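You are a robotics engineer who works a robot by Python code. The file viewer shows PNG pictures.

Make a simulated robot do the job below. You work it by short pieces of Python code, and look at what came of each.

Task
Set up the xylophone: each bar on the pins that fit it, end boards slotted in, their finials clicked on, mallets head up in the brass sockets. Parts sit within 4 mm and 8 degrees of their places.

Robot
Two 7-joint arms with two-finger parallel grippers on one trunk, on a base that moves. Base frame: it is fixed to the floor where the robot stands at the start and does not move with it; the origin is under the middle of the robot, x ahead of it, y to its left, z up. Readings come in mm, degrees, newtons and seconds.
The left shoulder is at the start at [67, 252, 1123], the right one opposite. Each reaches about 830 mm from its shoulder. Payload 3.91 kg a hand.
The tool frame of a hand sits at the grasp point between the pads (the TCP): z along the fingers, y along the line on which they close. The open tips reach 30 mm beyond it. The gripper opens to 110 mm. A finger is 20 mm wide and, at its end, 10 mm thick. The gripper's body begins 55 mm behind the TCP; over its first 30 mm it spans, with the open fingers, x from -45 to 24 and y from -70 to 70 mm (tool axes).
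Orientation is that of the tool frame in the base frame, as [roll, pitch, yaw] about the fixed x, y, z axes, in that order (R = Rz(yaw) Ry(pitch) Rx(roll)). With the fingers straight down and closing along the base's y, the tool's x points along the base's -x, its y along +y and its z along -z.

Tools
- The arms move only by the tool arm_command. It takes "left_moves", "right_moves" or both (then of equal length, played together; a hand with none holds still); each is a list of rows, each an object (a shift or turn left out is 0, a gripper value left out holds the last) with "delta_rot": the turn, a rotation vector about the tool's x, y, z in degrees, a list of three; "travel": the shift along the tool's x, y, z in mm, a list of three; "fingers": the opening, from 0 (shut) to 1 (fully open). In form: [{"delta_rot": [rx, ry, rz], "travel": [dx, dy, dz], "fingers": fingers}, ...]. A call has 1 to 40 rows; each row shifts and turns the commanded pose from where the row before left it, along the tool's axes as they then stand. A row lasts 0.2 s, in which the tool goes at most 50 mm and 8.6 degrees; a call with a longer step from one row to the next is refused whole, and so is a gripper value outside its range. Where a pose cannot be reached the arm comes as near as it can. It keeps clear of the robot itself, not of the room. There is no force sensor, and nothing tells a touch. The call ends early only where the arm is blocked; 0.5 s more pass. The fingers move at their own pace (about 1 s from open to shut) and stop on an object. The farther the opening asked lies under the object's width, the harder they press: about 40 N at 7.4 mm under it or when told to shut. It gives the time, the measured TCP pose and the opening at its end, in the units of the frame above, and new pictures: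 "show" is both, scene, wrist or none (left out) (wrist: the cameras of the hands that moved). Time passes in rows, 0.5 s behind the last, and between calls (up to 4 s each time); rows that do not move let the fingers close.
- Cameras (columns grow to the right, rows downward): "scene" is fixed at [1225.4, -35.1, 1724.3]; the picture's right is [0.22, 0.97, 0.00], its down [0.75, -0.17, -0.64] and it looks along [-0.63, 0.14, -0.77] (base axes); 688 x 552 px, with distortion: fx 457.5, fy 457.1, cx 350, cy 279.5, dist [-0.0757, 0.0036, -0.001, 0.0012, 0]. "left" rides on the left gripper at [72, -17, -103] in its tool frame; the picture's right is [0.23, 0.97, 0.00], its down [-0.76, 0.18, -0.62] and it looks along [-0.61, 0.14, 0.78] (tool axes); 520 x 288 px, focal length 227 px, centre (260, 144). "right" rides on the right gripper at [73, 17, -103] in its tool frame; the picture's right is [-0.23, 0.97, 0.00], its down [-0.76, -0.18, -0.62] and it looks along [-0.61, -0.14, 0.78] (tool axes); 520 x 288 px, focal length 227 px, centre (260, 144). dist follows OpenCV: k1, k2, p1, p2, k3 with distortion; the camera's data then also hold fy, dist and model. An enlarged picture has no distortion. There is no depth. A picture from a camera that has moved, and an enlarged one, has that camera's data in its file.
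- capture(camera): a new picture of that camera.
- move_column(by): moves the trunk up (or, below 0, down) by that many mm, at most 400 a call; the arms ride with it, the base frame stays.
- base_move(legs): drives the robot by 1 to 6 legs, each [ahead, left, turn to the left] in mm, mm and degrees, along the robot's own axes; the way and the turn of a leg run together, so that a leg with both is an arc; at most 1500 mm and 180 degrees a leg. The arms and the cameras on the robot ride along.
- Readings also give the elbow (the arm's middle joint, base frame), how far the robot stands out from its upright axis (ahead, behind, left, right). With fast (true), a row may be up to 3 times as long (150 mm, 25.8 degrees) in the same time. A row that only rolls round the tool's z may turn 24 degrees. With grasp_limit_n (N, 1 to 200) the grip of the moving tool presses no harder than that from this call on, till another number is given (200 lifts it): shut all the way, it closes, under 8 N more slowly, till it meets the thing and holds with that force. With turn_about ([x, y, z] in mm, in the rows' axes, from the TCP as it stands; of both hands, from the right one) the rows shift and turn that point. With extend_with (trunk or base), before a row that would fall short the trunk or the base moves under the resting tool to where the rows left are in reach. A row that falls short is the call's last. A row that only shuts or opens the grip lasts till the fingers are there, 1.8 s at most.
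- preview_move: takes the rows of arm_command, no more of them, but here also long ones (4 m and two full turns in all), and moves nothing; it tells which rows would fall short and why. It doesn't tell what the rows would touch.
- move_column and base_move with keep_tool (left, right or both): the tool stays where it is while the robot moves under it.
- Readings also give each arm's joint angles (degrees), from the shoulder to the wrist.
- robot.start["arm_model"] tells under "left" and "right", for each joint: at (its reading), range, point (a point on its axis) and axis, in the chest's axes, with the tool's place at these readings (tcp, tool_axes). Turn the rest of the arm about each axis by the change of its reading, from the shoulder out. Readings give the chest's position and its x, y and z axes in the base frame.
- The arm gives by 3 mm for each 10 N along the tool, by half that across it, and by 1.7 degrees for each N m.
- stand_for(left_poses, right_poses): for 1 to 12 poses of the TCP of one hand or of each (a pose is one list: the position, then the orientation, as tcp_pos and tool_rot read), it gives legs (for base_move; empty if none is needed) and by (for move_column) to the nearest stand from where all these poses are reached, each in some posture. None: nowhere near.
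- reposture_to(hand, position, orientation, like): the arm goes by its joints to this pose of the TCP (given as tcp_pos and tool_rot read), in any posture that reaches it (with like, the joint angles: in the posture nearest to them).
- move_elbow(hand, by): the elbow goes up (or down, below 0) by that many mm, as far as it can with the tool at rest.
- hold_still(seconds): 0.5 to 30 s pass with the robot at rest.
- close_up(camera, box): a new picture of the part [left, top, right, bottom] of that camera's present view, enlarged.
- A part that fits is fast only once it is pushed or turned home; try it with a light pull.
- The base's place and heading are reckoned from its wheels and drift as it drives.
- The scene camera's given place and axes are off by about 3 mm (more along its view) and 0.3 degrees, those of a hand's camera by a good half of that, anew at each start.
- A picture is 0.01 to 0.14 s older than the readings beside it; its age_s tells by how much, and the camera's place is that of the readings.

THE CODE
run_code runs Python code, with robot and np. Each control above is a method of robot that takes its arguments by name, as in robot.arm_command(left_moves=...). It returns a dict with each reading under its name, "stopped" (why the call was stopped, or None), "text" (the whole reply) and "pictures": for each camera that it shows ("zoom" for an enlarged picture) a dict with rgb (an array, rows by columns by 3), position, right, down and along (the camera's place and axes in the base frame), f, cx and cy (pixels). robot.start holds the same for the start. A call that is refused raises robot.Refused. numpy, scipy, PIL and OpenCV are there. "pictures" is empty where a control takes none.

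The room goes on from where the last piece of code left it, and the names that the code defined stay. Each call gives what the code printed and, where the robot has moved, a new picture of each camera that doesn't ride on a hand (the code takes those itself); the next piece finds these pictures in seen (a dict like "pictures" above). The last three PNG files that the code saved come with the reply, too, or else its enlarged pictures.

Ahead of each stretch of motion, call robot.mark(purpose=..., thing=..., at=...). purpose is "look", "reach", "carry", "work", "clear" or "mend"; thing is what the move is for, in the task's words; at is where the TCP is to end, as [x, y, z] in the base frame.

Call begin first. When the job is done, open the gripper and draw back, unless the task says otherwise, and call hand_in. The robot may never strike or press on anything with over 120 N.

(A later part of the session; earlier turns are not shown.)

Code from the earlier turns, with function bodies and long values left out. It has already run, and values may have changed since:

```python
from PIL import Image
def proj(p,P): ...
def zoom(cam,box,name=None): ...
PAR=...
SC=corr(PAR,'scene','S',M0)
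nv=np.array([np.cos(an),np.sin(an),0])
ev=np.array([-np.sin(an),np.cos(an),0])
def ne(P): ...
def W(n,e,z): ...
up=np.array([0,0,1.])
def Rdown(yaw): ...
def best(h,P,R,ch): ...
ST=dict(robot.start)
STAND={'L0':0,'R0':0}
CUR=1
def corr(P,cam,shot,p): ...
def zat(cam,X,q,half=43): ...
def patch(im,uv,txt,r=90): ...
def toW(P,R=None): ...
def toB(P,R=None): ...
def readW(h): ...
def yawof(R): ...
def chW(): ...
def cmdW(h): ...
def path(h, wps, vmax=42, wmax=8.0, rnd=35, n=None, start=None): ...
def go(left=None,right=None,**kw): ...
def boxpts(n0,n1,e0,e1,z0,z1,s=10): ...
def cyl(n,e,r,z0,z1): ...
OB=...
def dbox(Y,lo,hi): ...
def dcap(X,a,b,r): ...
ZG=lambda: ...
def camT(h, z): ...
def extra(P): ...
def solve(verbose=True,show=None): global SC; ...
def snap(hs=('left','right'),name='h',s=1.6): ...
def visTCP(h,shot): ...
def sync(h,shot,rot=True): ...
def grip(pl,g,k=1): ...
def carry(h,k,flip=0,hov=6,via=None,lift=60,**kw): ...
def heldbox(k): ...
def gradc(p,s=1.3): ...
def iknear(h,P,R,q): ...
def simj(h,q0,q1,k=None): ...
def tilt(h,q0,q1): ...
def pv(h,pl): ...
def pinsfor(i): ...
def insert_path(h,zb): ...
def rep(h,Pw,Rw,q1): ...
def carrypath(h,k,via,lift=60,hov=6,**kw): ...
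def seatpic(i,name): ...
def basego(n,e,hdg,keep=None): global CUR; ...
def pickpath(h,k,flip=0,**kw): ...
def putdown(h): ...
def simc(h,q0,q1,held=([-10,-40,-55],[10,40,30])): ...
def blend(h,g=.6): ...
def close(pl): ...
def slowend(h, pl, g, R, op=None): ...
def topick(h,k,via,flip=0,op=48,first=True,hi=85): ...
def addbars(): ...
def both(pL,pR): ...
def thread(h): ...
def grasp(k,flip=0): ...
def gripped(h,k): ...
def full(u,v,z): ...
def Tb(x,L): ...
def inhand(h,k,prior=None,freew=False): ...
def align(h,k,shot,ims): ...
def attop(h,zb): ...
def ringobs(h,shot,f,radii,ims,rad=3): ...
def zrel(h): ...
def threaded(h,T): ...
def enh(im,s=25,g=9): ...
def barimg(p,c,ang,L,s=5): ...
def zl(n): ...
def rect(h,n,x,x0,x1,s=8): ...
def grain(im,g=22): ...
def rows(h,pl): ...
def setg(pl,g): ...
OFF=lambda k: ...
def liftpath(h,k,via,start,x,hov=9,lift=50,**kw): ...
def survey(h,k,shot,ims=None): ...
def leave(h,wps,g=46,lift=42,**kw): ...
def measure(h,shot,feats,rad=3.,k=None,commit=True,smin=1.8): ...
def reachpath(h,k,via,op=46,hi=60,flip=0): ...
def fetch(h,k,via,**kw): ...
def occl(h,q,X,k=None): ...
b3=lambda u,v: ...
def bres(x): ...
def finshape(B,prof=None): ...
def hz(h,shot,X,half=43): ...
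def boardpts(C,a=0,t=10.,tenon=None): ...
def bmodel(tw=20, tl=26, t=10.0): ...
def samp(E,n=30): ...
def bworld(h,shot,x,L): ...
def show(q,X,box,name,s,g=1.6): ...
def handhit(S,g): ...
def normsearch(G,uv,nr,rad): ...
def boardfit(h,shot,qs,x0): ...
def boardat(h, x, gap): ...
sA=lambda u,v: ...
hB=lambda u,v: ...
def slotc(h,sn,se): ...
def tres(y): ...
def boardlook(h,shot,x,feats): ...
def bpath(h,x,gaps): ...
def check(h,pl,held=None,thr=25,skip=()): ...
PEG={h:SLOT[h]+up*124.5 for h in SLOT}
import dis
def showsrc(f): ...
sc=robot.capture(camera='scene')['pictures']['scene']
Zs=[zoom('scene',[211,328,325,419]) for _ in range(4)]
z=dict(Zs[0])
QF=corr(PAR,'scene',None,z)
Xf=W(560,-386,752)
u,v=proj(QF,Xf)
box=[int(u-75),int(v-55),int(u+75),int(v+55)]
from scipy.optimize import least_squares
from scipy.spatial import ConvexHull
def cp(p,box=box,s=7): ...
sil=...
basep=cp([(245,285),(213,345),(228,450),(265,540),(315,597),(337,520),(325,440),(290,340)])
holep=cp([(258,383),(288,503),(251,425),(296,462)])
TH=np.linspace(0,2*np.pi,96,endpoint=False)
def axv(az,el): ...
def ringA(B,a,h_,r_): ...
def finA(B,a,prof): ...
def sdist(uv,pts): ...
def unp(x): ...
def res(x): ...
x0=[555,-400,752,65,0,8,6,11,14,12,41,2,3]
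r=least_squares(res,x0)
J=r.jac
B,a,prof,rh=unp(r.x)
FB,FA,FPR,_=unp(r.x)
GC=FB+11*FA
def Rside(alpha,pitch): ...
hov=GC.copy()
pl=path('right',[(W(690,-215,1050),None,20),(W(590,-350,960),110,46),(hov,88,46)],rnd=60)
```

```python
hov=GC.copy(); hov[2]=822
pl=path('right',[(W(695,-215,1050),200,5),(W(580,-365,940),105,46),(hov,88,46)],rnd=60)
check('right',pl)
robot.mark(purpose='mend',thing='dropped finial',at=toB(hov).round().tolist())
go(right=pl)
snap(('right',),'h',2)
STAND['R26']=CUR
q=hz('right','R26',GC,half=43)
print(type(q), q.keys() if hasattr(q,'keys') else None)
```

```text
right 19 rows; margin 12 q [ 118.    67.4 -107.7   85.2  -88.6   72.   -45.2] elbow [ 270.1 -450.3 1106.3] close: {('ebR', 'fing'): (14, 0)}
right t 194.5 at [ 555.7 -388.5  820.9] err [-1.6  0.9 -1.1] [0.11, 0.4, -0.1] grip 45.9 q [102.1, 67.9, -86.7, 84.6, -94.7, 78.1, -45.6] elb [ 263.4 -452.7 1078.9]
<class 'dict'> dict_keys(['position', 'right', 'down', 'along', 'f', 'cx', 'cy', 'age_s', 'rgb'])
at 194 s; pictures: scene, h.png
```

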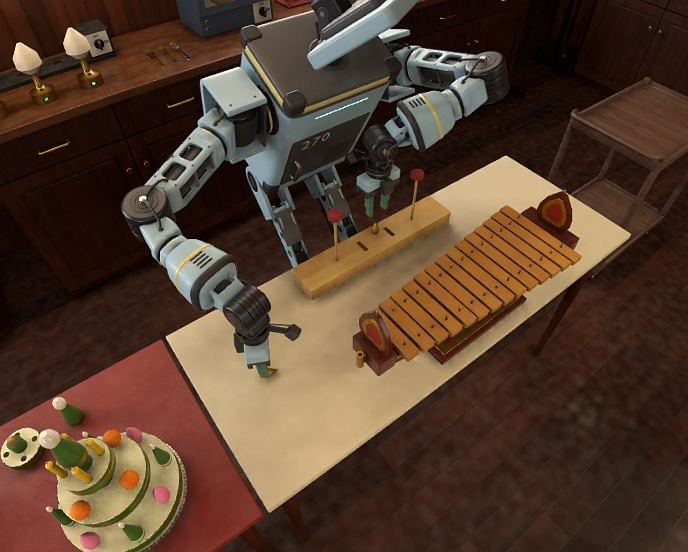

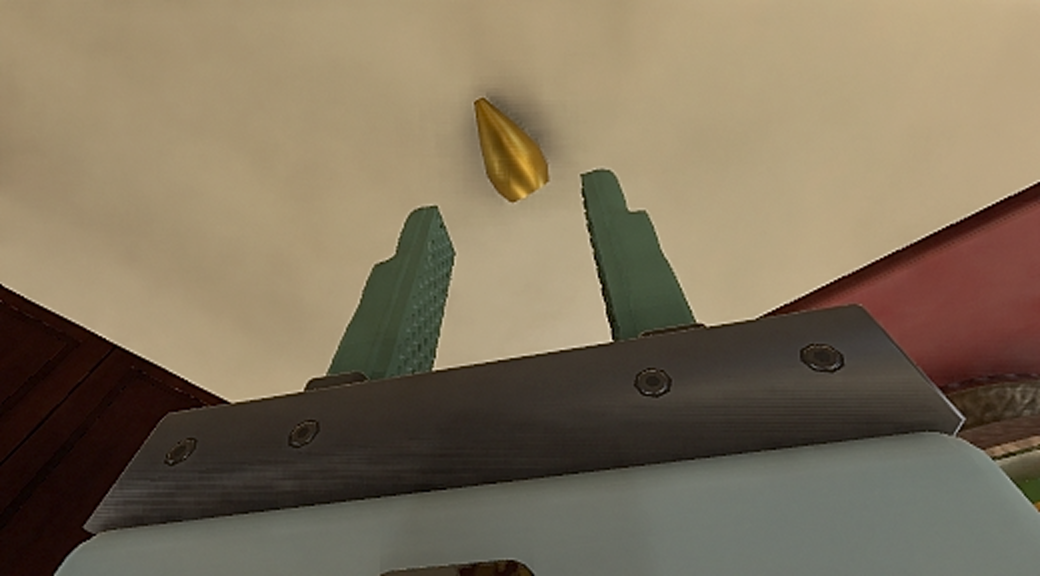

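```python
QH=hz('right','R26',GC+FA*8,half=43)
u,v=proj(QH,GC+FA*8); print(u,v,QH['rgb'].shape)
box2=[int(u-170),int(v-190),int(u+170),int(v+190)]
box2=[max(0,b) for b in box2]
show(QH,finA(FB,FA,FPR),box2,'fin',2.5)
print(box2)
```

```text
263.9020836564462 212.26159639639627 (288, 520, 3)
[93, 22, 433, 402]
at 194 s; pictures: fin.png
```

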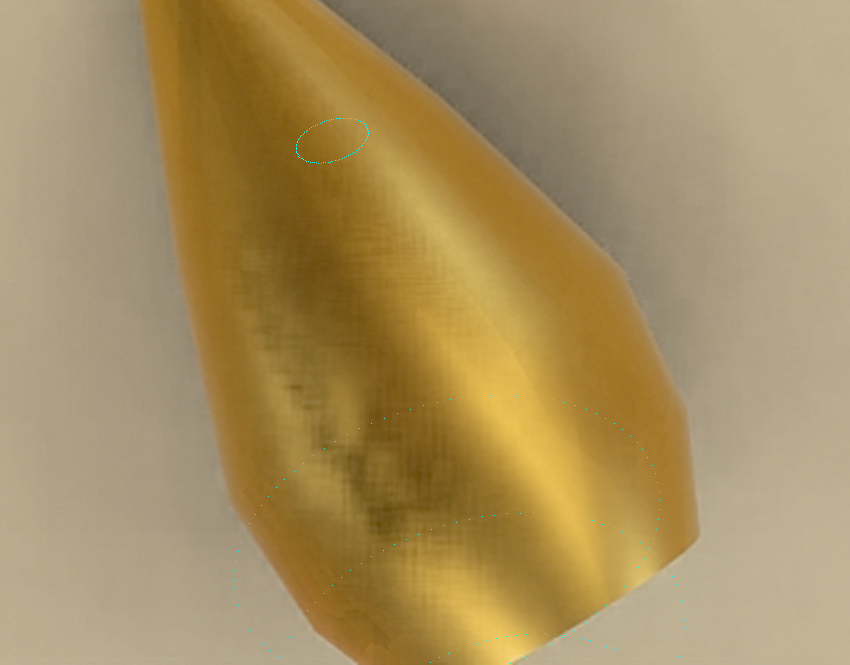

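```python
QH=hz('right','R26',GC+FA*15,half=80)
print(QH['f'],QH['cx'],QH['cy'],QH['position'],ne(QH['position']))
show(QH,finA(FB,FA,FPR),[110,0,410,288],'fin',3)
Zs=[zoom('scene',[211,328,325,419]) for _ in range(4)]
z=dict(Zs[0]); z['rgb']=np.mean([a['rgb'] for a in Zs],0)
QS=corr(PAR,'scene',None,z)
P,R=readW('right')
fing=np.array([P+R@np.array([x,s*y,30]) for x in(-10,10) for s in(-1,1) for y in(23,33)])
fing=np.concatenate([np.linspace(fing[i],fing[j],30) for i,j in[(0,1),(2,3),(4,5),(6,7),(0,4),(1,5),(2,6),(3,7)]])
show(QS,np.r_[finA(FB,FA,FPR),fing],[220,120,440,330],'fin2',4.5)
print(PAR.keys())
```

```text
736.3 279.5 394.2 [692.8 -36.9 923.2] [ 612.3 -326.3  923.2]
dict_keys(['scene', 'left', 'right', 'xy', 'zb', ('hole', 'A', 0), ('hole', 'A', 1), ('hole', 'B', 0), ('hole', 'B', 1), ('hole', 'C', 0), ('hole', 'C', 1), ('hole', 'D', 0), ('hole', 'D', 1), ('hole', 'E', 0), ('hole', 'E', 1), ('hole', 'F', 0), ('hole', 'F', 1), ('hole', 'G', 0), ('hole', 'G', 1), ('hole', 'H', 0), ('hole', 'H', 1), ('hole', 'I', 0), ('hole', 'I', 1), ('hole', 'J', 0), ('hole', 'J', 1), ('hole', 'K', 0), ('hole', 'K', 1), ('hole', 'L', 0), ('hole', 'L', 1), ('hole', 'M', 1), ('hole', 'N', 1), ('shot', 'L0'), ('hole', 'M', 0), ('hole', 'N', 0), ('shot', 'R0'), ('pt', 'sockR'), ('pt', 'slR0'), ('pt', 'slR1'), ('pt', 'slR2'), ('pt', 'slR3'), ('pt', 'sockL'), ('pt', 'slL0'), ('pt', 'slL1'), ('pt', 'slL2'), ('pt', 'slL3'), ('stand', 1), ('shot', 'L1'), ('shot', 'R1'), 'fing', ('shot', 'L2'), ('shot', 'R2'), ('shot', 'R3'), ('shot', 'R4'), ('shot', 'L3'), ('shot', 'R5'), ('stand', 2), ('shot', 'R6'), ('shot', 'L4'), ('shot', 'L5'), ('shot', 'R7'), ('shot', 'L6'), ('shot', 'R8'), ('shot', 'L7'), ('shot', 'R9'), ('shot', 'L8'), ('shot', 'R10'), ('shot', 'L9'), ('shot', 'L11'), ('shot',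 'L12'), ('stand', 3), ('shot', 'R11'), ('shot', 'R12'), ('shot', 'R13'), ('shot', 'R14'), ('shot', 'R15'), ('shot', 'R16'), ('stand', 4), ('shot', 'R17'), ('shot', 'R18'), ('shot', 'R19'), ('pt', 'finR'), ('pt', 'fin2'), ('pt', 'peg1'), ('pt', 'peg2'), ('pt', 'malR'), ('pt', 'holeR'), ('shot', 'R20'), ('shot', 'R22'), ('pt', 'malL'), ('pt', 'holeL'), ('shot', 'L14'), ('shot', 'R23'), ('shot', 'L15'), ('shot', 'L16'), ('shot', 'R24')])
at 194 s; pictures: fin.png, fin2.png
```

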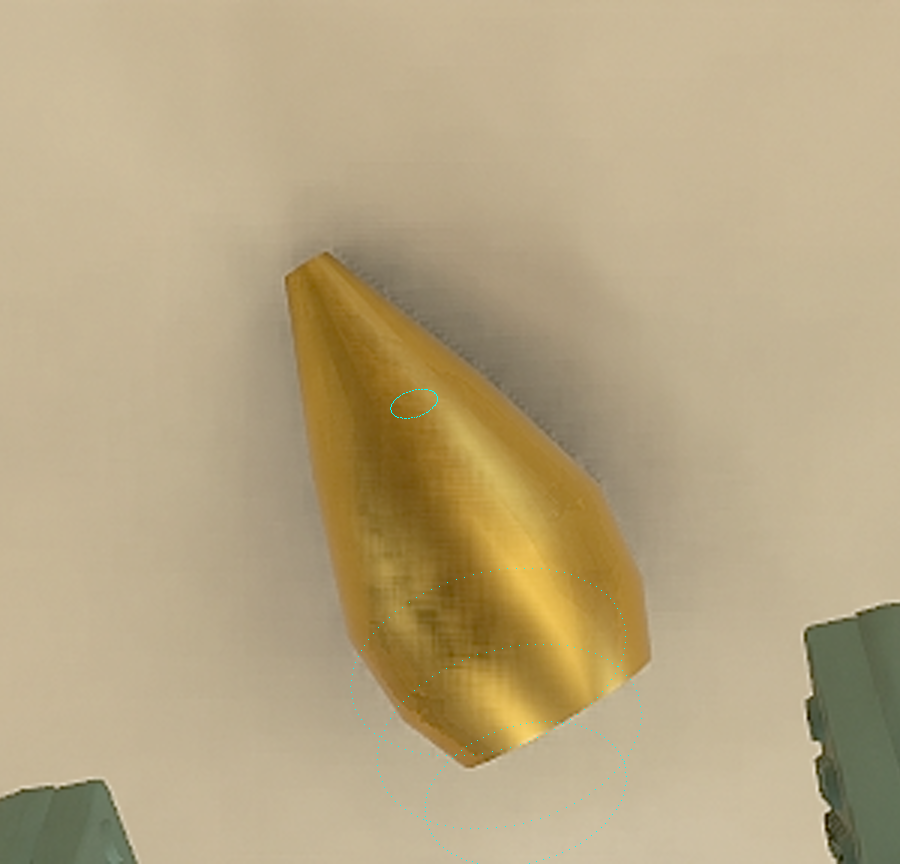

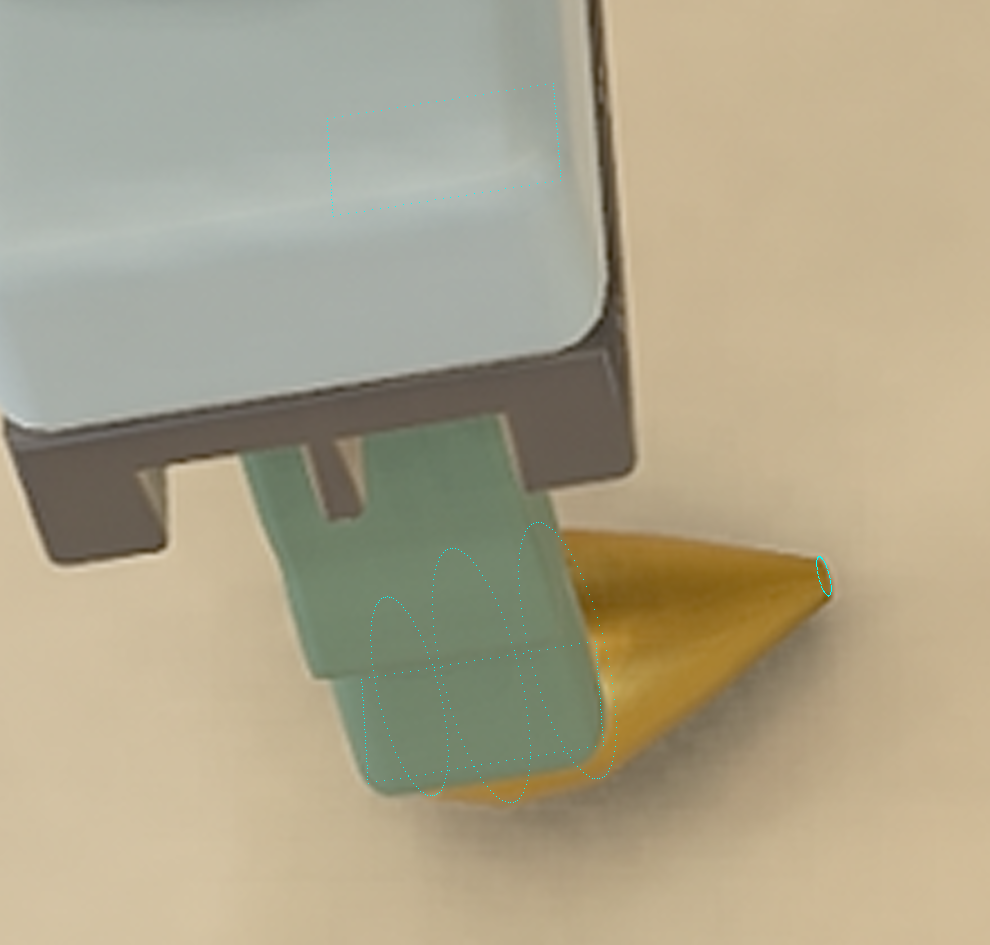

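```python
silH=cp([(285,277),(325,252),(400,312),(500,395),(600,488),(622,535),(644,583),(648,620),(651,660),(560,714),(470,768),(437,745),(404,720),(378,683),(352,645),(330,550),(310,440),(296,350)],[110,0],3)
def resJ(x):
    B,a,prof,rh=unp(x); X=finA(B,a,prof)
    return np.r_[sdist(proj(QF,X),sil),sdist(proj(QF,ringA(B,a,0,prof[0][1])),basep),sdist(proj(QF,ringA(B,a,0,rh)),holep),(X[:,2].min()-740.1)*1,
                 sdist(proj(QH,X+W(*x[13:16])-W(0,0,0)),silH),np.array(x[13:16])*np.array([.3,.3,.6])]
r=least_squares(resJ,[556,-400,756,80,-20,9,6,11.5,15,11.7,40,2,3.5,0,0,0]); print(r.x.round(2),np.sqrt(np.mean(r.fun**2)))
FB,FA,FPR,FRH=unp(r.x); dH=W(*r.x[13:16])-W(0,0,0)
print([ (ringA(FB,FA,h_,r_)[:,2].min()).round(2) for h_,r_ in FPR])
show(QH,finA(FB+dH,FA,FPR),[110,0,410,288],'fin',3)
show(QF,finA(FB,FA,FPR),box,'fin2',7)
for h_ in (7,11,15): print(h_,ne(FB+dH+h_*FA))
```

```text
[ 555.9 -399.9  755.5   81.8  -16.7    9.3    7.8    5.4   11.9   12.5   39.3    2.3    3.6    5.3    7.6   -0.4] 0.8649179491504215
[np.float64(746.5), np.float64(747.99), np.float64(740.08), np.float64(741.94)]
7 [ 562.1 -385.6  753.1]
11 [ 562.6 -381.8  751.9]
15 [ 563.2 -378.   750.8]
at 194 s; pictures: fin.png, fin2.png
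```

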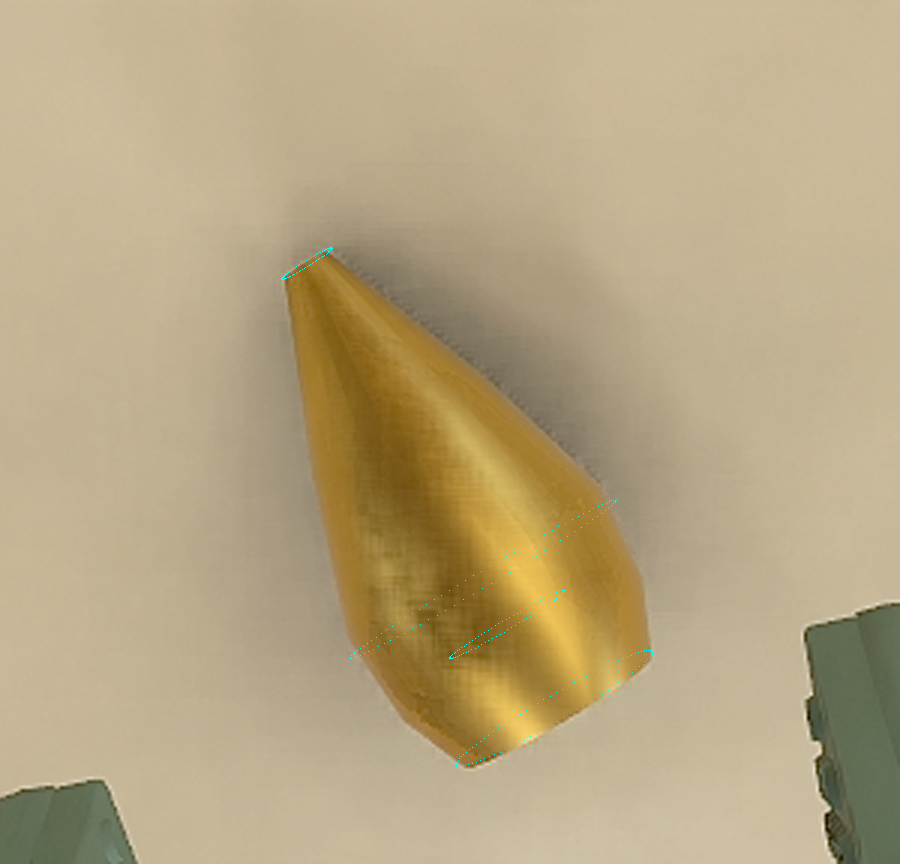

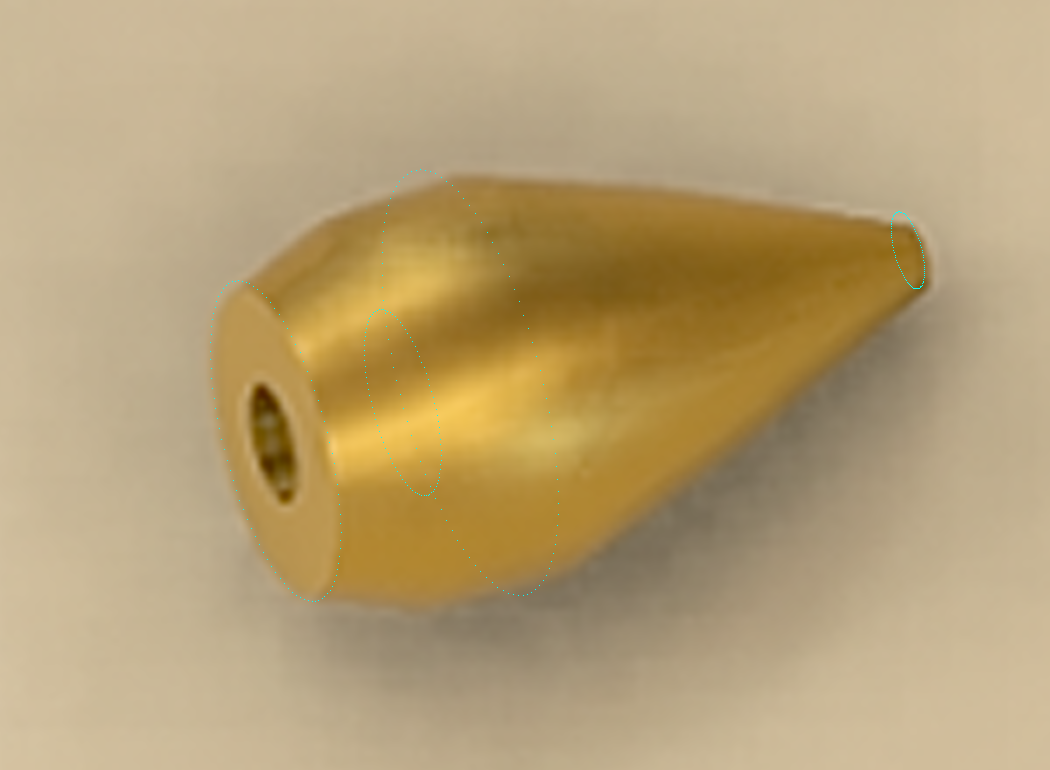

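```python
c=robot.capture(camera='right'); p=c['pictures']['right']
print(c['text'][:1500])
print(p['position'],p['right'],p['down'],p['along'])
print(ST['right_tcp_pos'] if 'right_tcp_pos' in ST else list(ST.keys()))
print(PAR['right'],PAR['left'],PAR[('stand',4)],CUR)
print(toW(np.array(p['position'],float)), corr(PAR,'right','R26',p)['position'], readW('right'))
dis.dis(corr)
```

```text
taken
[693.9 -37.1 922.9] [ 1.  -0.2 -0. ] [-0.2 -0.8  0.6] [-0.2 -0.6 -0.8]
[672.4, -108.7, 820.9]
[ 1.9 -0.2 -0.4 -0.1  0.   0. ] [ 1.1  0.7 -0.1 -0.1 -0.1 -0. ] [-1.9 -0.5 -0.7] 4
[690.2 -45.9 922.9] [692.2 -46.1 923.1] (array([ 667.9, -117.3,  820.9]), array([[ 0.,  1., -0.],
       [ 1., -0.,  0.],
       [ 0., -0., -1.]]))
  9           RESUME                   0

 10           LOAD_FAST_LOAD_FAST      1 (P, cam)
              BINARY_SUBSCR
              STORE_FAST               4 (c)
              LOAD_GLOBAL              1 (Rc + NULL)
              LOAD_FAST                3 (p)
              CALL                     1
              STORE_FAST               5 (R)
              LOAD_GLOBAL              2 (np)
              LOAD_ATTR                5 (array + NULL|self)
              LOAD_FAST                3 (p)
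              LOAD_CONST               1 ('position')
              BINARY_SUBSCR
              LOAD_GLOBAL              6 (float)
              CALL                     2
              LOAD_FAST                5 (R)
              LOAD_ATTR                8 (T)
              LOAD_FAST                4 (c)
              LOAD_CONST               0 (None)
              LOAD_CONST               2 (3)
              BINARY_SLICE
              BINARY_OP                4 (@)
              BINARY_OP                0 (+)
              STORE_FAST               6 (pos)
              LOAD_GLOBAL             10 (Rot)
              LOAD_ATTR               13 (from_rotvec + NULL|self)
              LOAD_GLOBAL              2 (np)
              LOAD_ATTR               15 (radians + NULL|self)
              LOAD_FAST                4 (c)
              LOAD_CONST               2 (3)
              LOAD_CONST               0 (None)
              BINARY_SLICE
              CALL                     1
              CALL                     1
              LOAD_ATTR               17 (as_matrix + NULL|self)
              CALL                     0
              LOAD_FAST                5 (R)
              BINARY_OP                4 (@)
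              STORE_FAST               5 (R)

 11           LOAD_FAST                1 (cam)
              LOAD_CONST               3 ('scene')
              COMPARE_OP             119 (bool(!=))
              POP_JUMP_IF_FALSE      150 (to L2)

 12           LOAD_CONST               4 ('shot')
              LOAD_FAST                2 (shot)
              BUILD_TUPLE              2
              LOAD_FAST                0 (P)
              CONTAINS_OP              0
              POP_JUMP_IF_FALSE       83 (to L1)

 13           LOAD_FAST                0 (P)
              LOAD_CONST               4 ('shot')
              LOAD_FAST                2 (shot)
              BUILD_TUPLE              2
              BINARY_SUBSCR
              STORE_FAST_LOAD_FAST   118 (s, pos)
              LOAD_FAST                7 (s)
              LOAD_CONST               0 (None)
              LOAD_CONST               2 (3)
              BINARY_SLICE
              BINARY_OP                0 (+)
              STORE_FAST_LOAD_FAST   101 (pos, R)
              LOAD_GLOBAL             10 (Rot)
              LOAD_ATTR               13 (from_rotvec + NULL|self)
              LOAD_GLOBAL              2 (np)
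              LOAD_ATTR               15 (radians + NULL|self)
              LOAD_FAST                7 (s)
              LOAD_CONST               2 (3)
              LOAD_CONST               0 (None)
              BINARY_SLICE
              CALL                     1
              CALL                     1
              LOAD_ATTR               17 (as_matrix + NULL|self)
              CALL                     0
              LOAD_ATTR                8 (T)
              BINARY_OP                4 (@)
              STORE_FAST               5 (R)

 14   L1:     LOAD_GLOBAL             19 (standT + NULL)
              LOAD_FAST                0 (P)
              LOAD_GLOBAL             20 (STAND)
              LOAD_ATTR               23 (get + NULL|self)
              LOAD_FAST                2 (shot)
              LOAD_GLOBAL             24 (CUR)
              CALL                     2
              CALL                     2
              UNPACK_SEQUENCE          2
              STORE_FAST_STORE_FAST  137 (A, t)
              LOAD_FAST_LOAD_FAST    134 (A, pos)
              BINARY_OP                4 (@)
              LOAD_FAST                9 (t)
              BINARY_OP                0 (+)
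              STORE_FAST_LOAD_FAST   101 (pos, R)
              LOAD_FAST                8 (A)
              LOAD_ATTR                8 (T)
              BINARY_OP                4 (@)
              STORE_FAST               5 (R)

 15   L2:     LOAD_GLOBAL             27 (dict + NULL)
              LOAD_FAST                3 (p)
              CALL                     1
              STORE_FAST_LOAD_FAST   170 (q, q)
              LOAD_ATTR               29 (update + NULL|self)
              LOAD_FAST_LOAD_FAST    101 (pos, R)
              LOAD_CONST               5 (0)
              BINARY_SUBSCR
              LOAD_FAST                5 (R)
              LOAD_CONST               6 (1)
              BINARY_SUBSCR
              LOAD_FAST                5 (R)
              LOAD_CONST               7 (2)
              BINARY_SUBSCR
              LOAD_CONST               8 (('position', 'right', 'down', 'along'))
              CALL_KW                  4
              POP_TOP
              LOAD_FAST               10 (q)
              RETURN_VALUE
at 194 s; pictures: none, as the robot has not moved
```

```python
QH=corr(PAR,'right','R26',QH)
print(QH['position'])
r=least_squares(resJ,[556,-400,756,80,-20,9,6.8,11.6,15,11.7,40,2,3.5,0,0,0],x_scale=1,diff_step=None,bounds=([500,-450,740,60,-30,8,4,10,13,10,37,1,2,-9,-9,-9],[600,-350,770,100,0,10,9,13,17,13,43,3,5,9,9,9])); print(r.x.round(2),np.sqrt(np.mean(r.fun**2)))
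FB,FA,FPR,FRH=unp(r.x); dH=W(*r.x[13:16])-W(0,0,0)
print([ (ringA(FB,FA,h_,r_)[:,2].min()).round(2) for h_,r_ in FPR])
show(QH,finA(FB+dH,FA,FPR),[110,0,410,288],'fin',3)
show(QF,finA(FB,FA,FPR),box,'fin2',7)
for h_ in (7,11,15): print(h_,ne(FB+dH+h_*FA))
```

```text
[691.1 -45.9 923.4]
[ 555.8 -399.9  755.6   81.5  -17.3    8.9    5.8   11.3   14.4   11.8   39.5    2.1    3.5   -0.7    0.9   -0.2] 0.4358896581740115
[np.float64(747.04), np.float64(743.04), np.float64(739.99), np.float64(741.88)]
7 [ 556.2 -392.3  753.3]
11 [ 556.7 -388.5  752.1]
15 [ 557.3 -384.8  750.9]
at 194 s; pictures: fin.png, fin2.png
```

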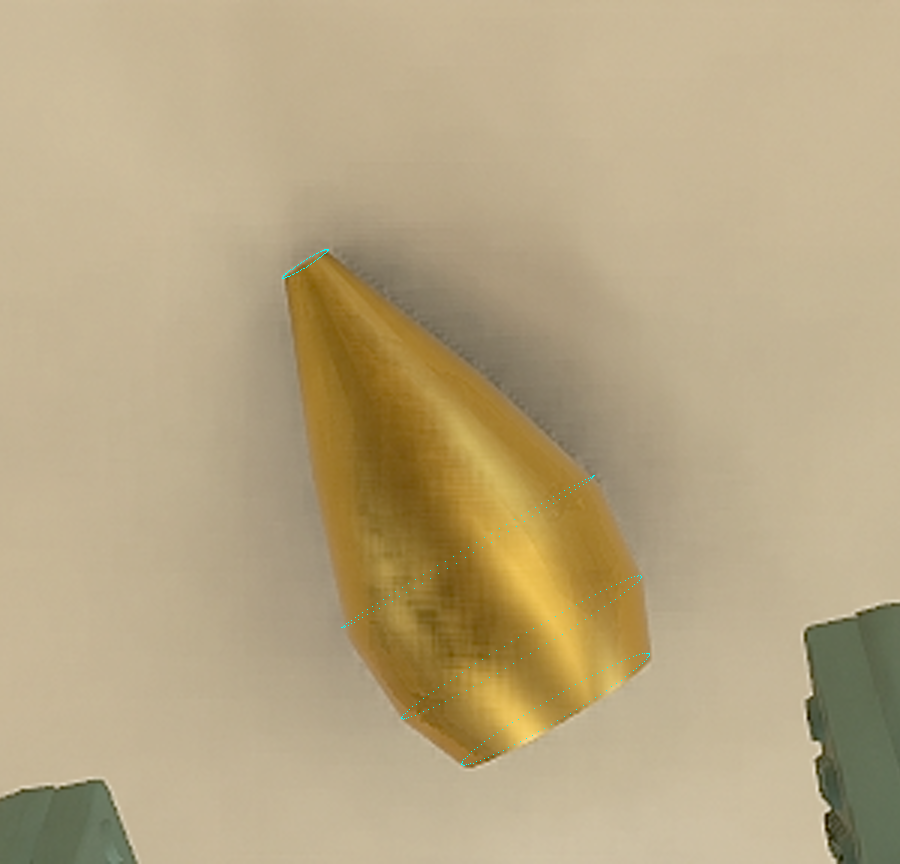

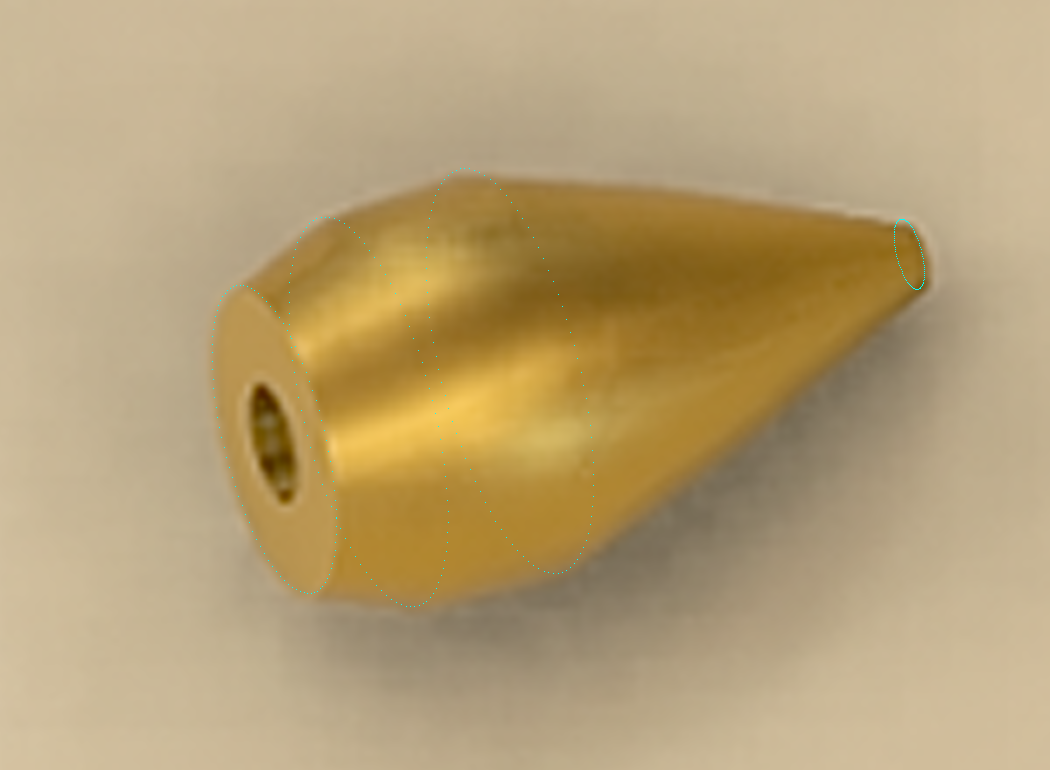

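```python
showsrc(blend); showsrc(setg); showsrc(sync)
G=FB+dH*0.7+11*FA
Rp=Rside(81.5,108.5)
Pp=G-Rp[:,2]*(30-8.0)
blend('right',0.8)
pre=Pp-Rp[:,2]*18+up*4
pl=path('right',[(pre,Rp,46),(Pp,Rp,46)],vmax=16,wmax=5,rnd=12)
pl=pl+[pl[-1]]+[(Pp,Rp,0)]*2
lift=[(Pp+up*d,Rp,0) for d in (1.5,5,11,19,26,30)]
pl=pl+lift
check('right',pl); print(pv('right',pl)); print(ne(Pp),len(pl))
for p_,R_,g_ in pl: print(ne(p_).round(1), (p_+R_@np.array([10,0,30]))[2].round(1),g_)
```

```text
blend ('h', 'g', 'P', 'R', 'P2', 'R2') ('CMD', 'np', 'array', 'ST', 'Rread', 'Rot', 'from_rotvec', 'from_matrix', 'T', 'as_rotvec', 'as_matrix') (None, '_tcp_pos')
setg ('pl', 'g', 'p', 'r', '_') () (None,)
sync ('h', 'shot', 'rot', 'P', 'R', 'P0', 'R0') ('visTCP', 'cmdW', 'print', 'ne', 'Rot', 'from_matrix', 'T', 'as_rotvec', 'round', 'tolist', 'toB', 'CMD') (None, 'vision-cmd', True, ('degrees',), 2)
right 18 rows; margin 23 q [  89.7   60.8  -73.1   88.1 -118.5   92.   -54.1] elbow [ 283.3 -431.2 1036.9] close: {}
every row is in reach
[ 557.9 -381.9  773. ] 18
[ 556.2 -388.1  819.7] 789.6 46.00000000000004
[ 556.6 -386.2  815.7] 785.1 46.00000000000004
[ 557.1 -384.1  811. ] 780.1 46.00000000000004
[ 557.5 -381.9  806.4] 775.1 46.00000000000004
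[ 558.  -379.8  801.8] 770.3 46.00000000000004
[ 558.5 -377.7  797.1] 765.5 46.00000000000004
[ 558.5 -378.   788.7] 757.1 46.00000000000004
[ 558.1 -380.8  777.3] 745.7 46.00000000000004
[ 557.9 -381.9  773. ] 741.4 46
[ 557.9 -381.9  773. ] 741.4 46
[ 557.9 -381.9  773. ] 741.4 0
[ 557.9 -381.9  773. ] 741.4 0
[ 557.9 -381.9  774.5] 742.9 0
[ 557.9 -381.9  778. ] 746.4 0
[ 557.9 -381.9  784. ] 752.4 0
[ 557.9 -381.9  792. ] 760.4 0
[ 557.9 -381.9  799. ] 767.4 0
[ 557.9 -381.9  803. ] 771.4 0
at 194 s; pictures: scene
```

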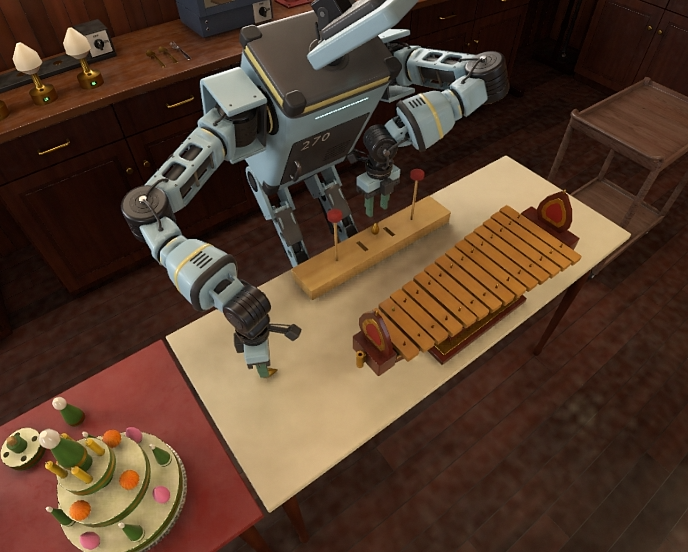

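```python
robot.mark(purpose='mend',thing='dropped finial',at=toB(Pp).round().tolist())
go(right=pl[:9])
snap(('right',),'h',2)
STAND['R27']=CUR
QH=corr(PAR,'right','R27',hz('right','R27',G+FA*5,half=100))
P,R=readW('right')
def fingpts(P,R,g):
    out=[]
    for s in(-1,1):
        c=[P+R@np.array([x,s*g/2,z]) for x,z in[(10,-10),(10,30),(-10,30),(-10,-10)]]
        out+= [np.linspace(c[i],c[i+1],60) for i in range(3)]
    return np.concatenate(out)
show(QH,np.r_[finA(FB+dH,FA,FPR),fingpts(P,R,46)],[0,0,520,288],'fin',2.4)
```

```text
right t 196.5 at [ 559.6 -383.5  771.6] err [ 1.6 -1.6 -1.4] [-0.02, -0.3, -0.0] grip 45.9 q [101.9, 60.0, -95.6, 85.2, -112.2, 80.9, -50.4] elb [ 298.4 -426.4 1062.6]
at 197 s; pictures: scene, h.png, fin.png
```

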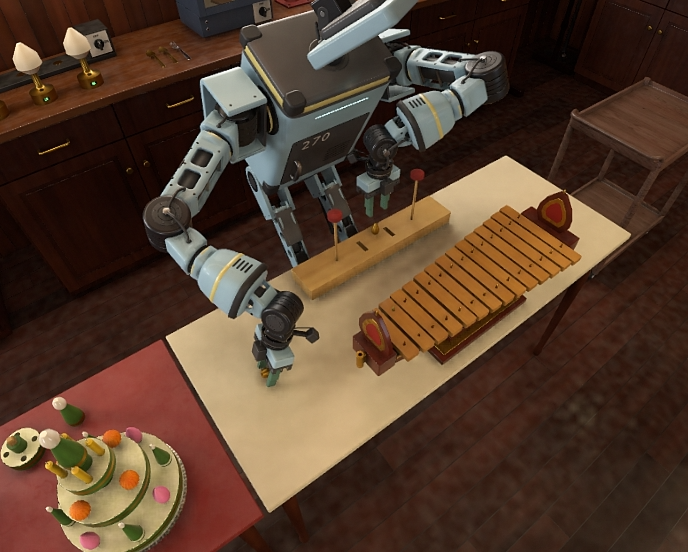

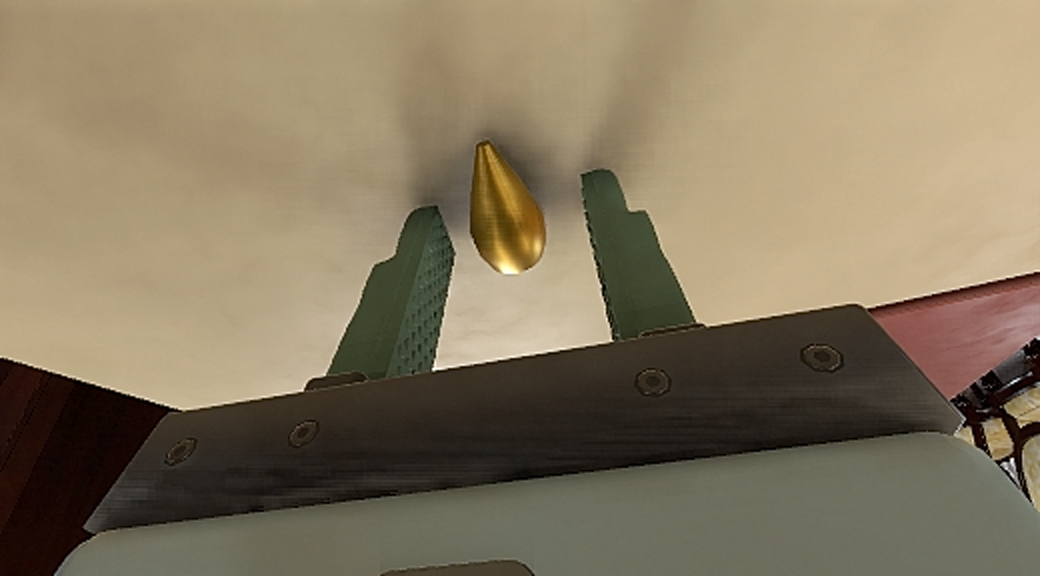

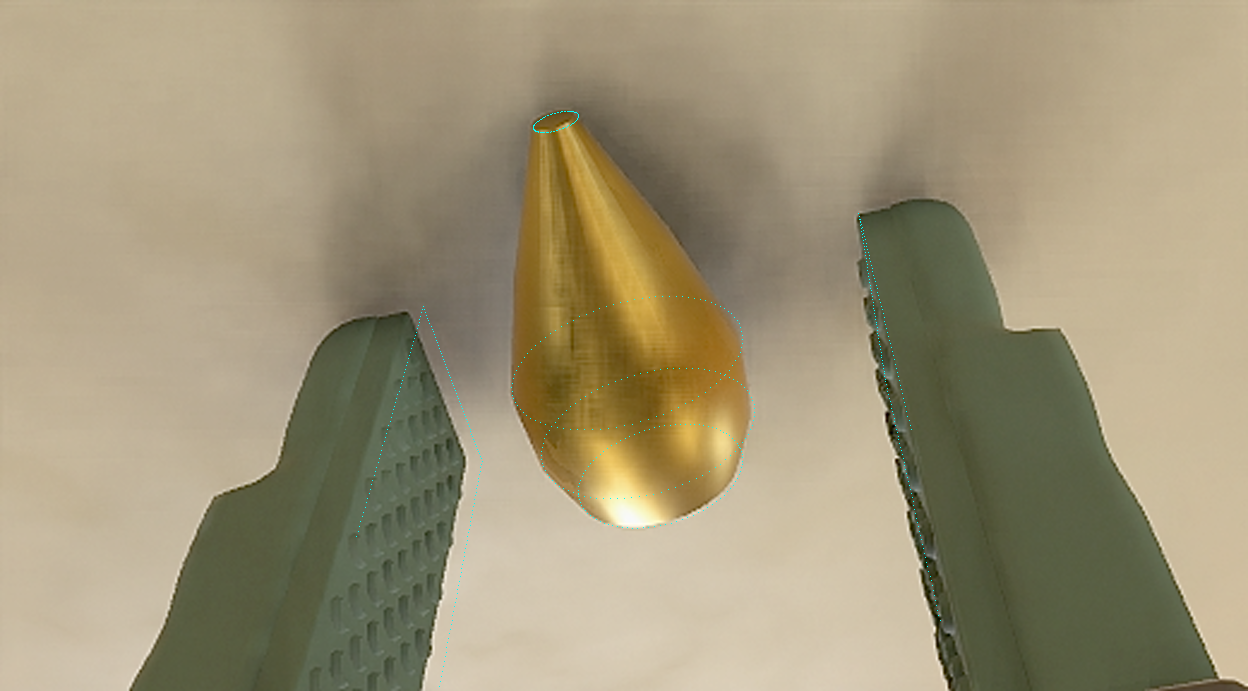

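```python
Pc,Rc_=cmdW('right')
d=(W(-1.3,1.3,0.7)-W(0,0,0))
P1=Pc+d
pl=[(P1,Rp,46),(P1,Rp,46),(P1,Rp,0),(P1,Rp,0)]+[(P1+up*d_,Rp,0) for d_ in (1.5,5,11,19,26,30)]
robot.mark(purpose='mend',thing='dropped finial',at=toB(pl[-1][0]).round().tolist())
go(right=pl,grasp_limit_n=24)
snap(('right',),'h',2)
STAND['R28']=CUR
P,R=readW('right')
QH=corr(PAR,'right','R28',hz('right','R28',P+R[:,2]*22+R[:,0]*8,half=70))
show(QH,np.r_[finA(P+R@np.array([-11,0,21.5]),R[:,0],FPR),fingpts(P,R,23)],[0,0,520,288],'fin',2.4)
```

```text
right t 199.7 at [ 557.5 -381.5  803. ] err [ 0.9 -0.9 -0.7] [-0.02, -0.3, -0.0] grip 22.6 q [104.5, 61.9, -94.2, 88.6, -111.3, 84.8, -50.6] elb [ 293.8 -433.2 1074.1]
at 200 s; pictures: scene, h.png, fin.png
```

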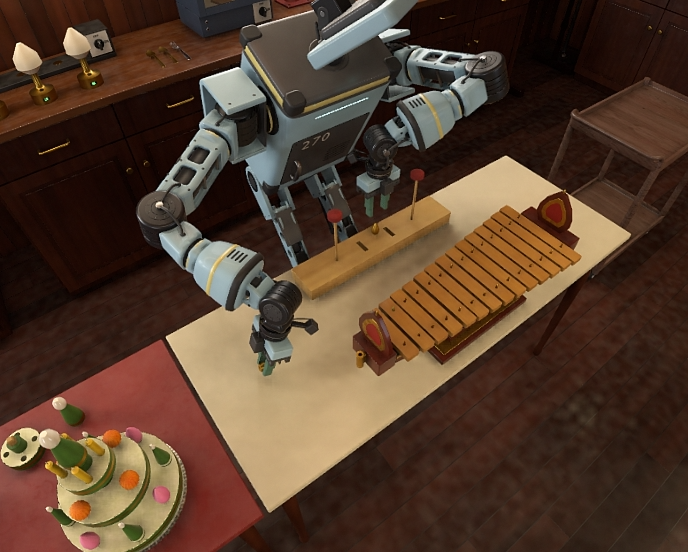

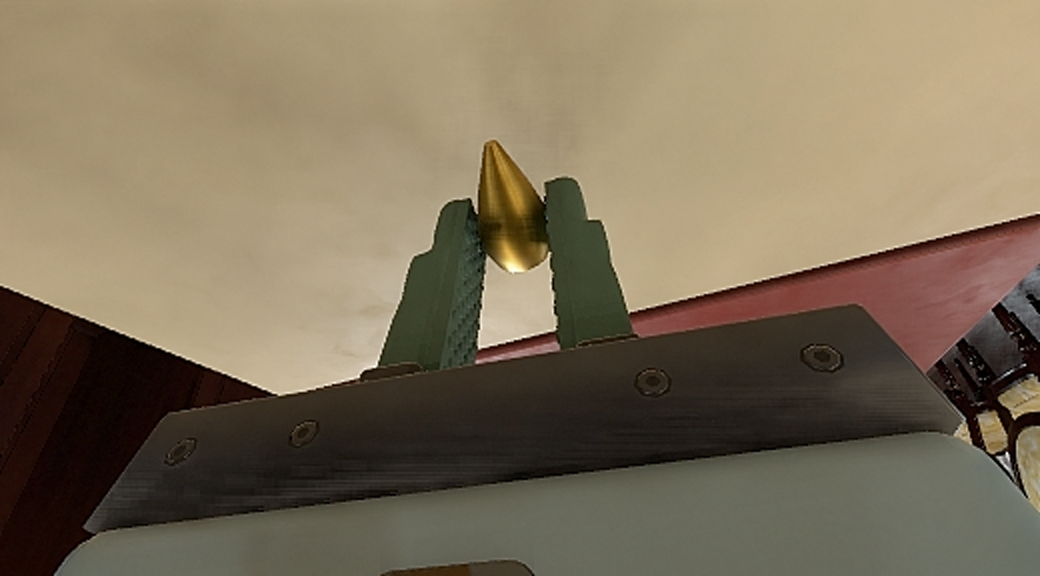

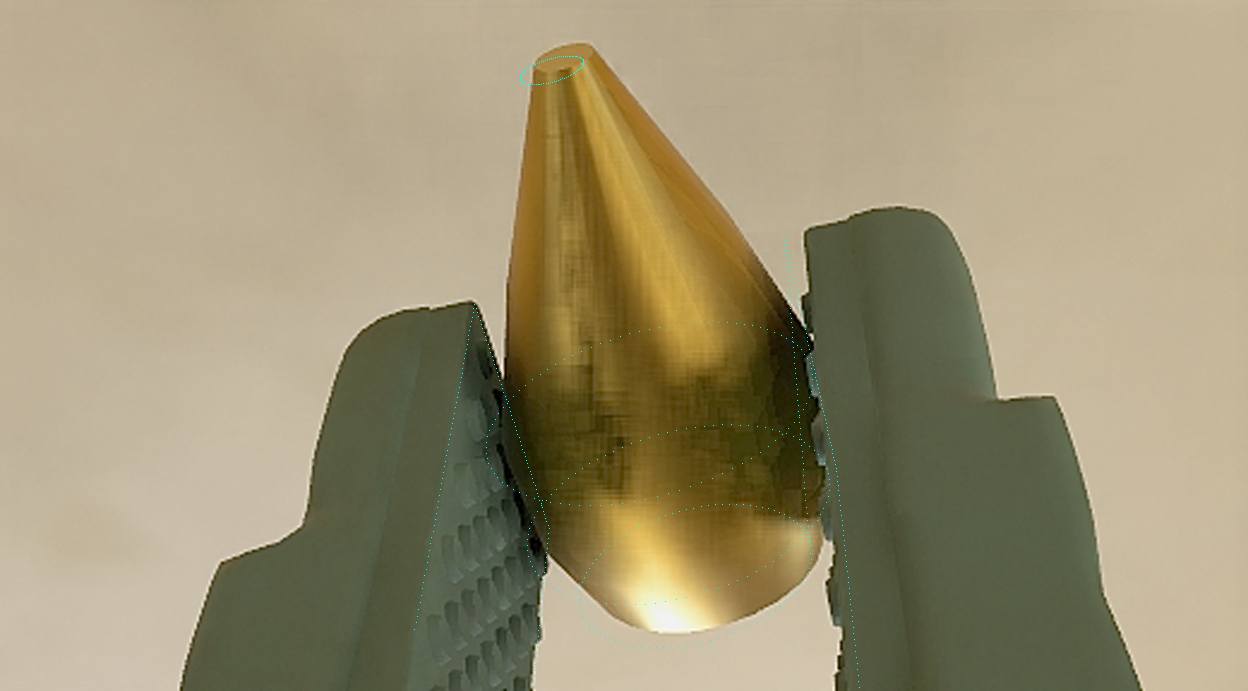

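```python
def szoom(X,half=57,n=4):
    q0=corr(PAR,'scene',None,SC) if False else SC
    z=zat('scene',X,SC); 
    return z
z=zat('scene',PEG['right'],SC); print(z['position'],z['f'],SC['position'])
def sz(X,n=4):
    Zs=[zat('scene',X,SC) for _ in range(n)]
    z=dict(Zs[0]); z['rgb']=np.mean([a['rgb'] for a in Zs],0)
    return corr(PAR,'scene',None,z)
def pegshape(T): return np.concatenate([ringA(T,up,h_,r_) for h_,r_ in[(0,1.2),(-3,3),(-13.5,3)]])
ims=[]
for h in('right','left'):
    q=sz(PEG[h]); u,v=proj(q,PEG[h]); b=[int(u-50),int(v-30),int(u+50),int(v+70)]
    globals()['QP'+h[0]]=q; globals()['BP'+h[0]]=b
    show(q,pegshape(PEG[h])[::4],b,'peg'+h[0],9); print(h,b,ne(PEG[h]))
E=np.array([ne(p) for p in OB['ebR']]); 
print(sorted({(round(abs(a-708.4)),round(c)) for a,b_,c in E if c>930}))
```

```text
[1225.4  -35.1 1724.3] 2740.1 [1224.8  -34.4 1722.6]
right [298, 240, 398, 340] [ 708.4 -187.8  998.4]
left [290, 248, 390, 348] [708.2 432.  998.6]
[(0, 985), (0, 999), (1, 985), (1, 999), (2, 985), (2, 999), (3, 985), (3, 999), (4, 985), (5, 985), (6, 985), (7, 985), (8, 985), (9, 985), (10, 984), (11, 982), (11, 983), (13, 980), (13, 981), (15, 978), (17, 975), (17, 976), (19, 973), (19, 974), (21, 971), (23, 968), (23, 969), (25, 966), (25, 967), (27, 964), (29, 961), (29, 962), (31, 959), (31, 960), (33, 957), (35, 953), (35, 955), (36, 951), (36, 953), (37, 948), (37, 950), (38, 946), (38, 948), (39, 945), (40, 943), (41, 940), (41, 941), (42, 938), (43, 935), (43, 936), (44, 933), (45, 930), (45, 931)]
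at 200 s; pictures: pegr.png, pegl.png
```

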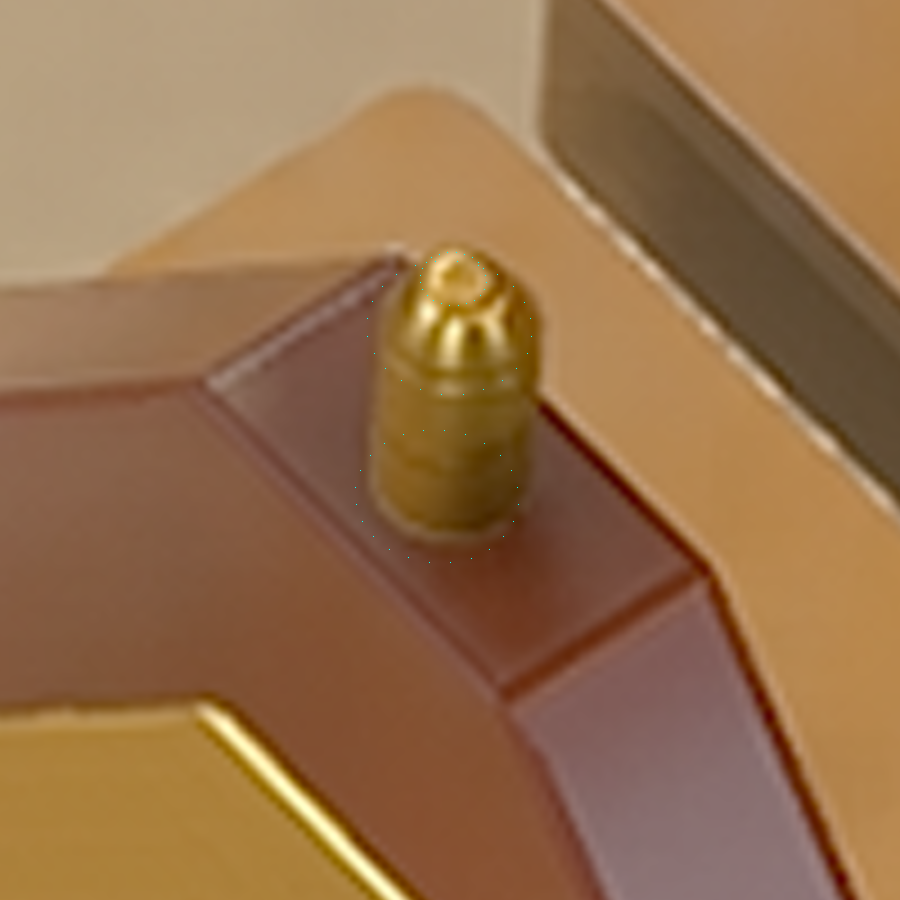

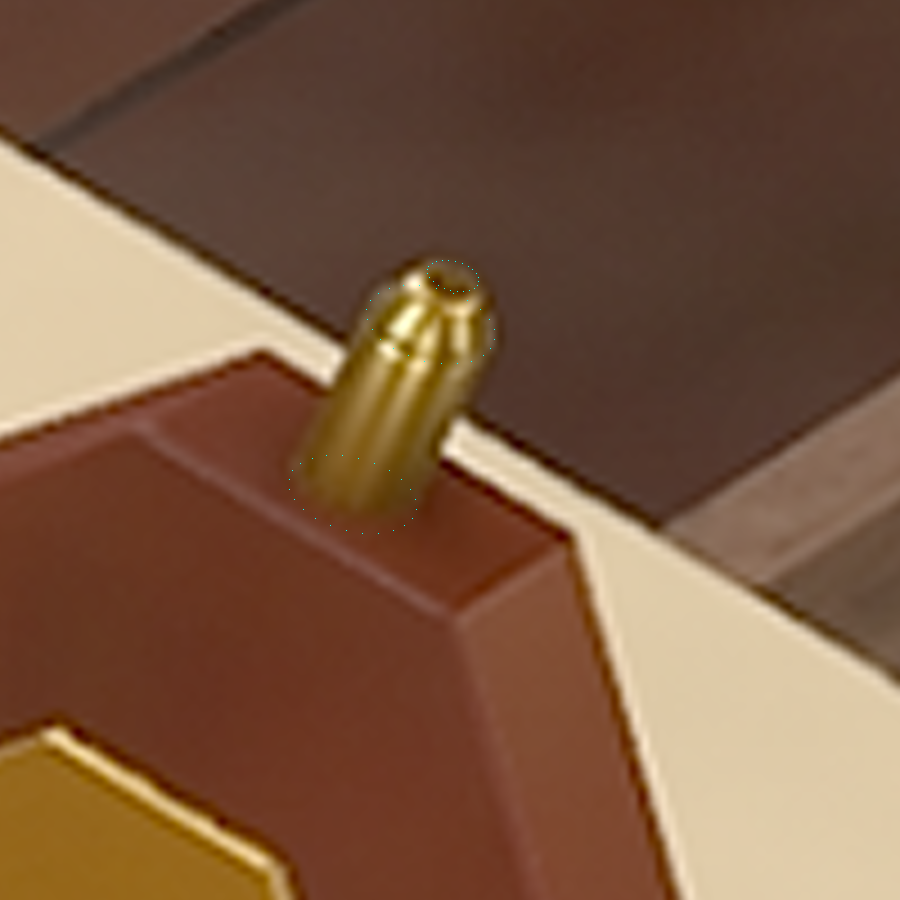

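```python
FIN_T={'right':np.array([-10.5,0.5,21.5])}   # base centre in tool frame
Rh=Rside(58,0)
Ph=PEG['right']+up*13-Rh@FIN_T['right']
pl=path('right',[(W(570,-372,860),Rside(77,88),0),(W(655,-268,1018),Rside(62,12),0),(Ph,Rh,0)],vmax=30,wmax=6.5,rnd=50)
check('right',pl); print(pv('right',pl)); print(ne(Ph),len(pl))
for p_,R_,g_ in pl: print(ne(p_+R_@FIN_T['right']).round(0), np.degrees(np.arcsin(-R_[2,2])).round(0))
```

```text
right 21 rows; margin 27 q [ 108.6   60.7  -92.7   77.9   11.4   41.6 -108. ] elbow [ 300.9 -430.  1086.3] close: {('ebR', 'fing'): (12, 19)}
every row is in reach
[ 696.6 -205.8 1021.9] 21
[ 555. -397.  789.] 72.0
[ 557. -395.  796.] 75.0
[ 560. -391.  808.] 80.0
[ 565. -386.  823.] 86.0
[ 570. -378.  838.] 87.0
[ 577. -369.  851.] 81.0
[ 585. -358.  864.] 75.0
[ 593. -347.  877.] 68.0
[ 601. -336.  890.] 62.0
[ 609. -325.  904.] 56.0
[ 617. -314.  918.] 49.0
[ 625. -303.  932.] 43.0
[ 633. -292.  946.] 37.0
[ 641. -281.  961.] 30.0
[ 650. -271.  975.] 24.0
[ 659. -259.  989.] 18.0
[ 671. -242.  999.] 12.0
[ 685. -222. 1006.] 7.0
[ 698. -203. 1009.] 4.0
[ 706. -192. 1010.] 2.0
[ 708. -188. 1011.] -0.0
at 200 s; pictures: scene
```

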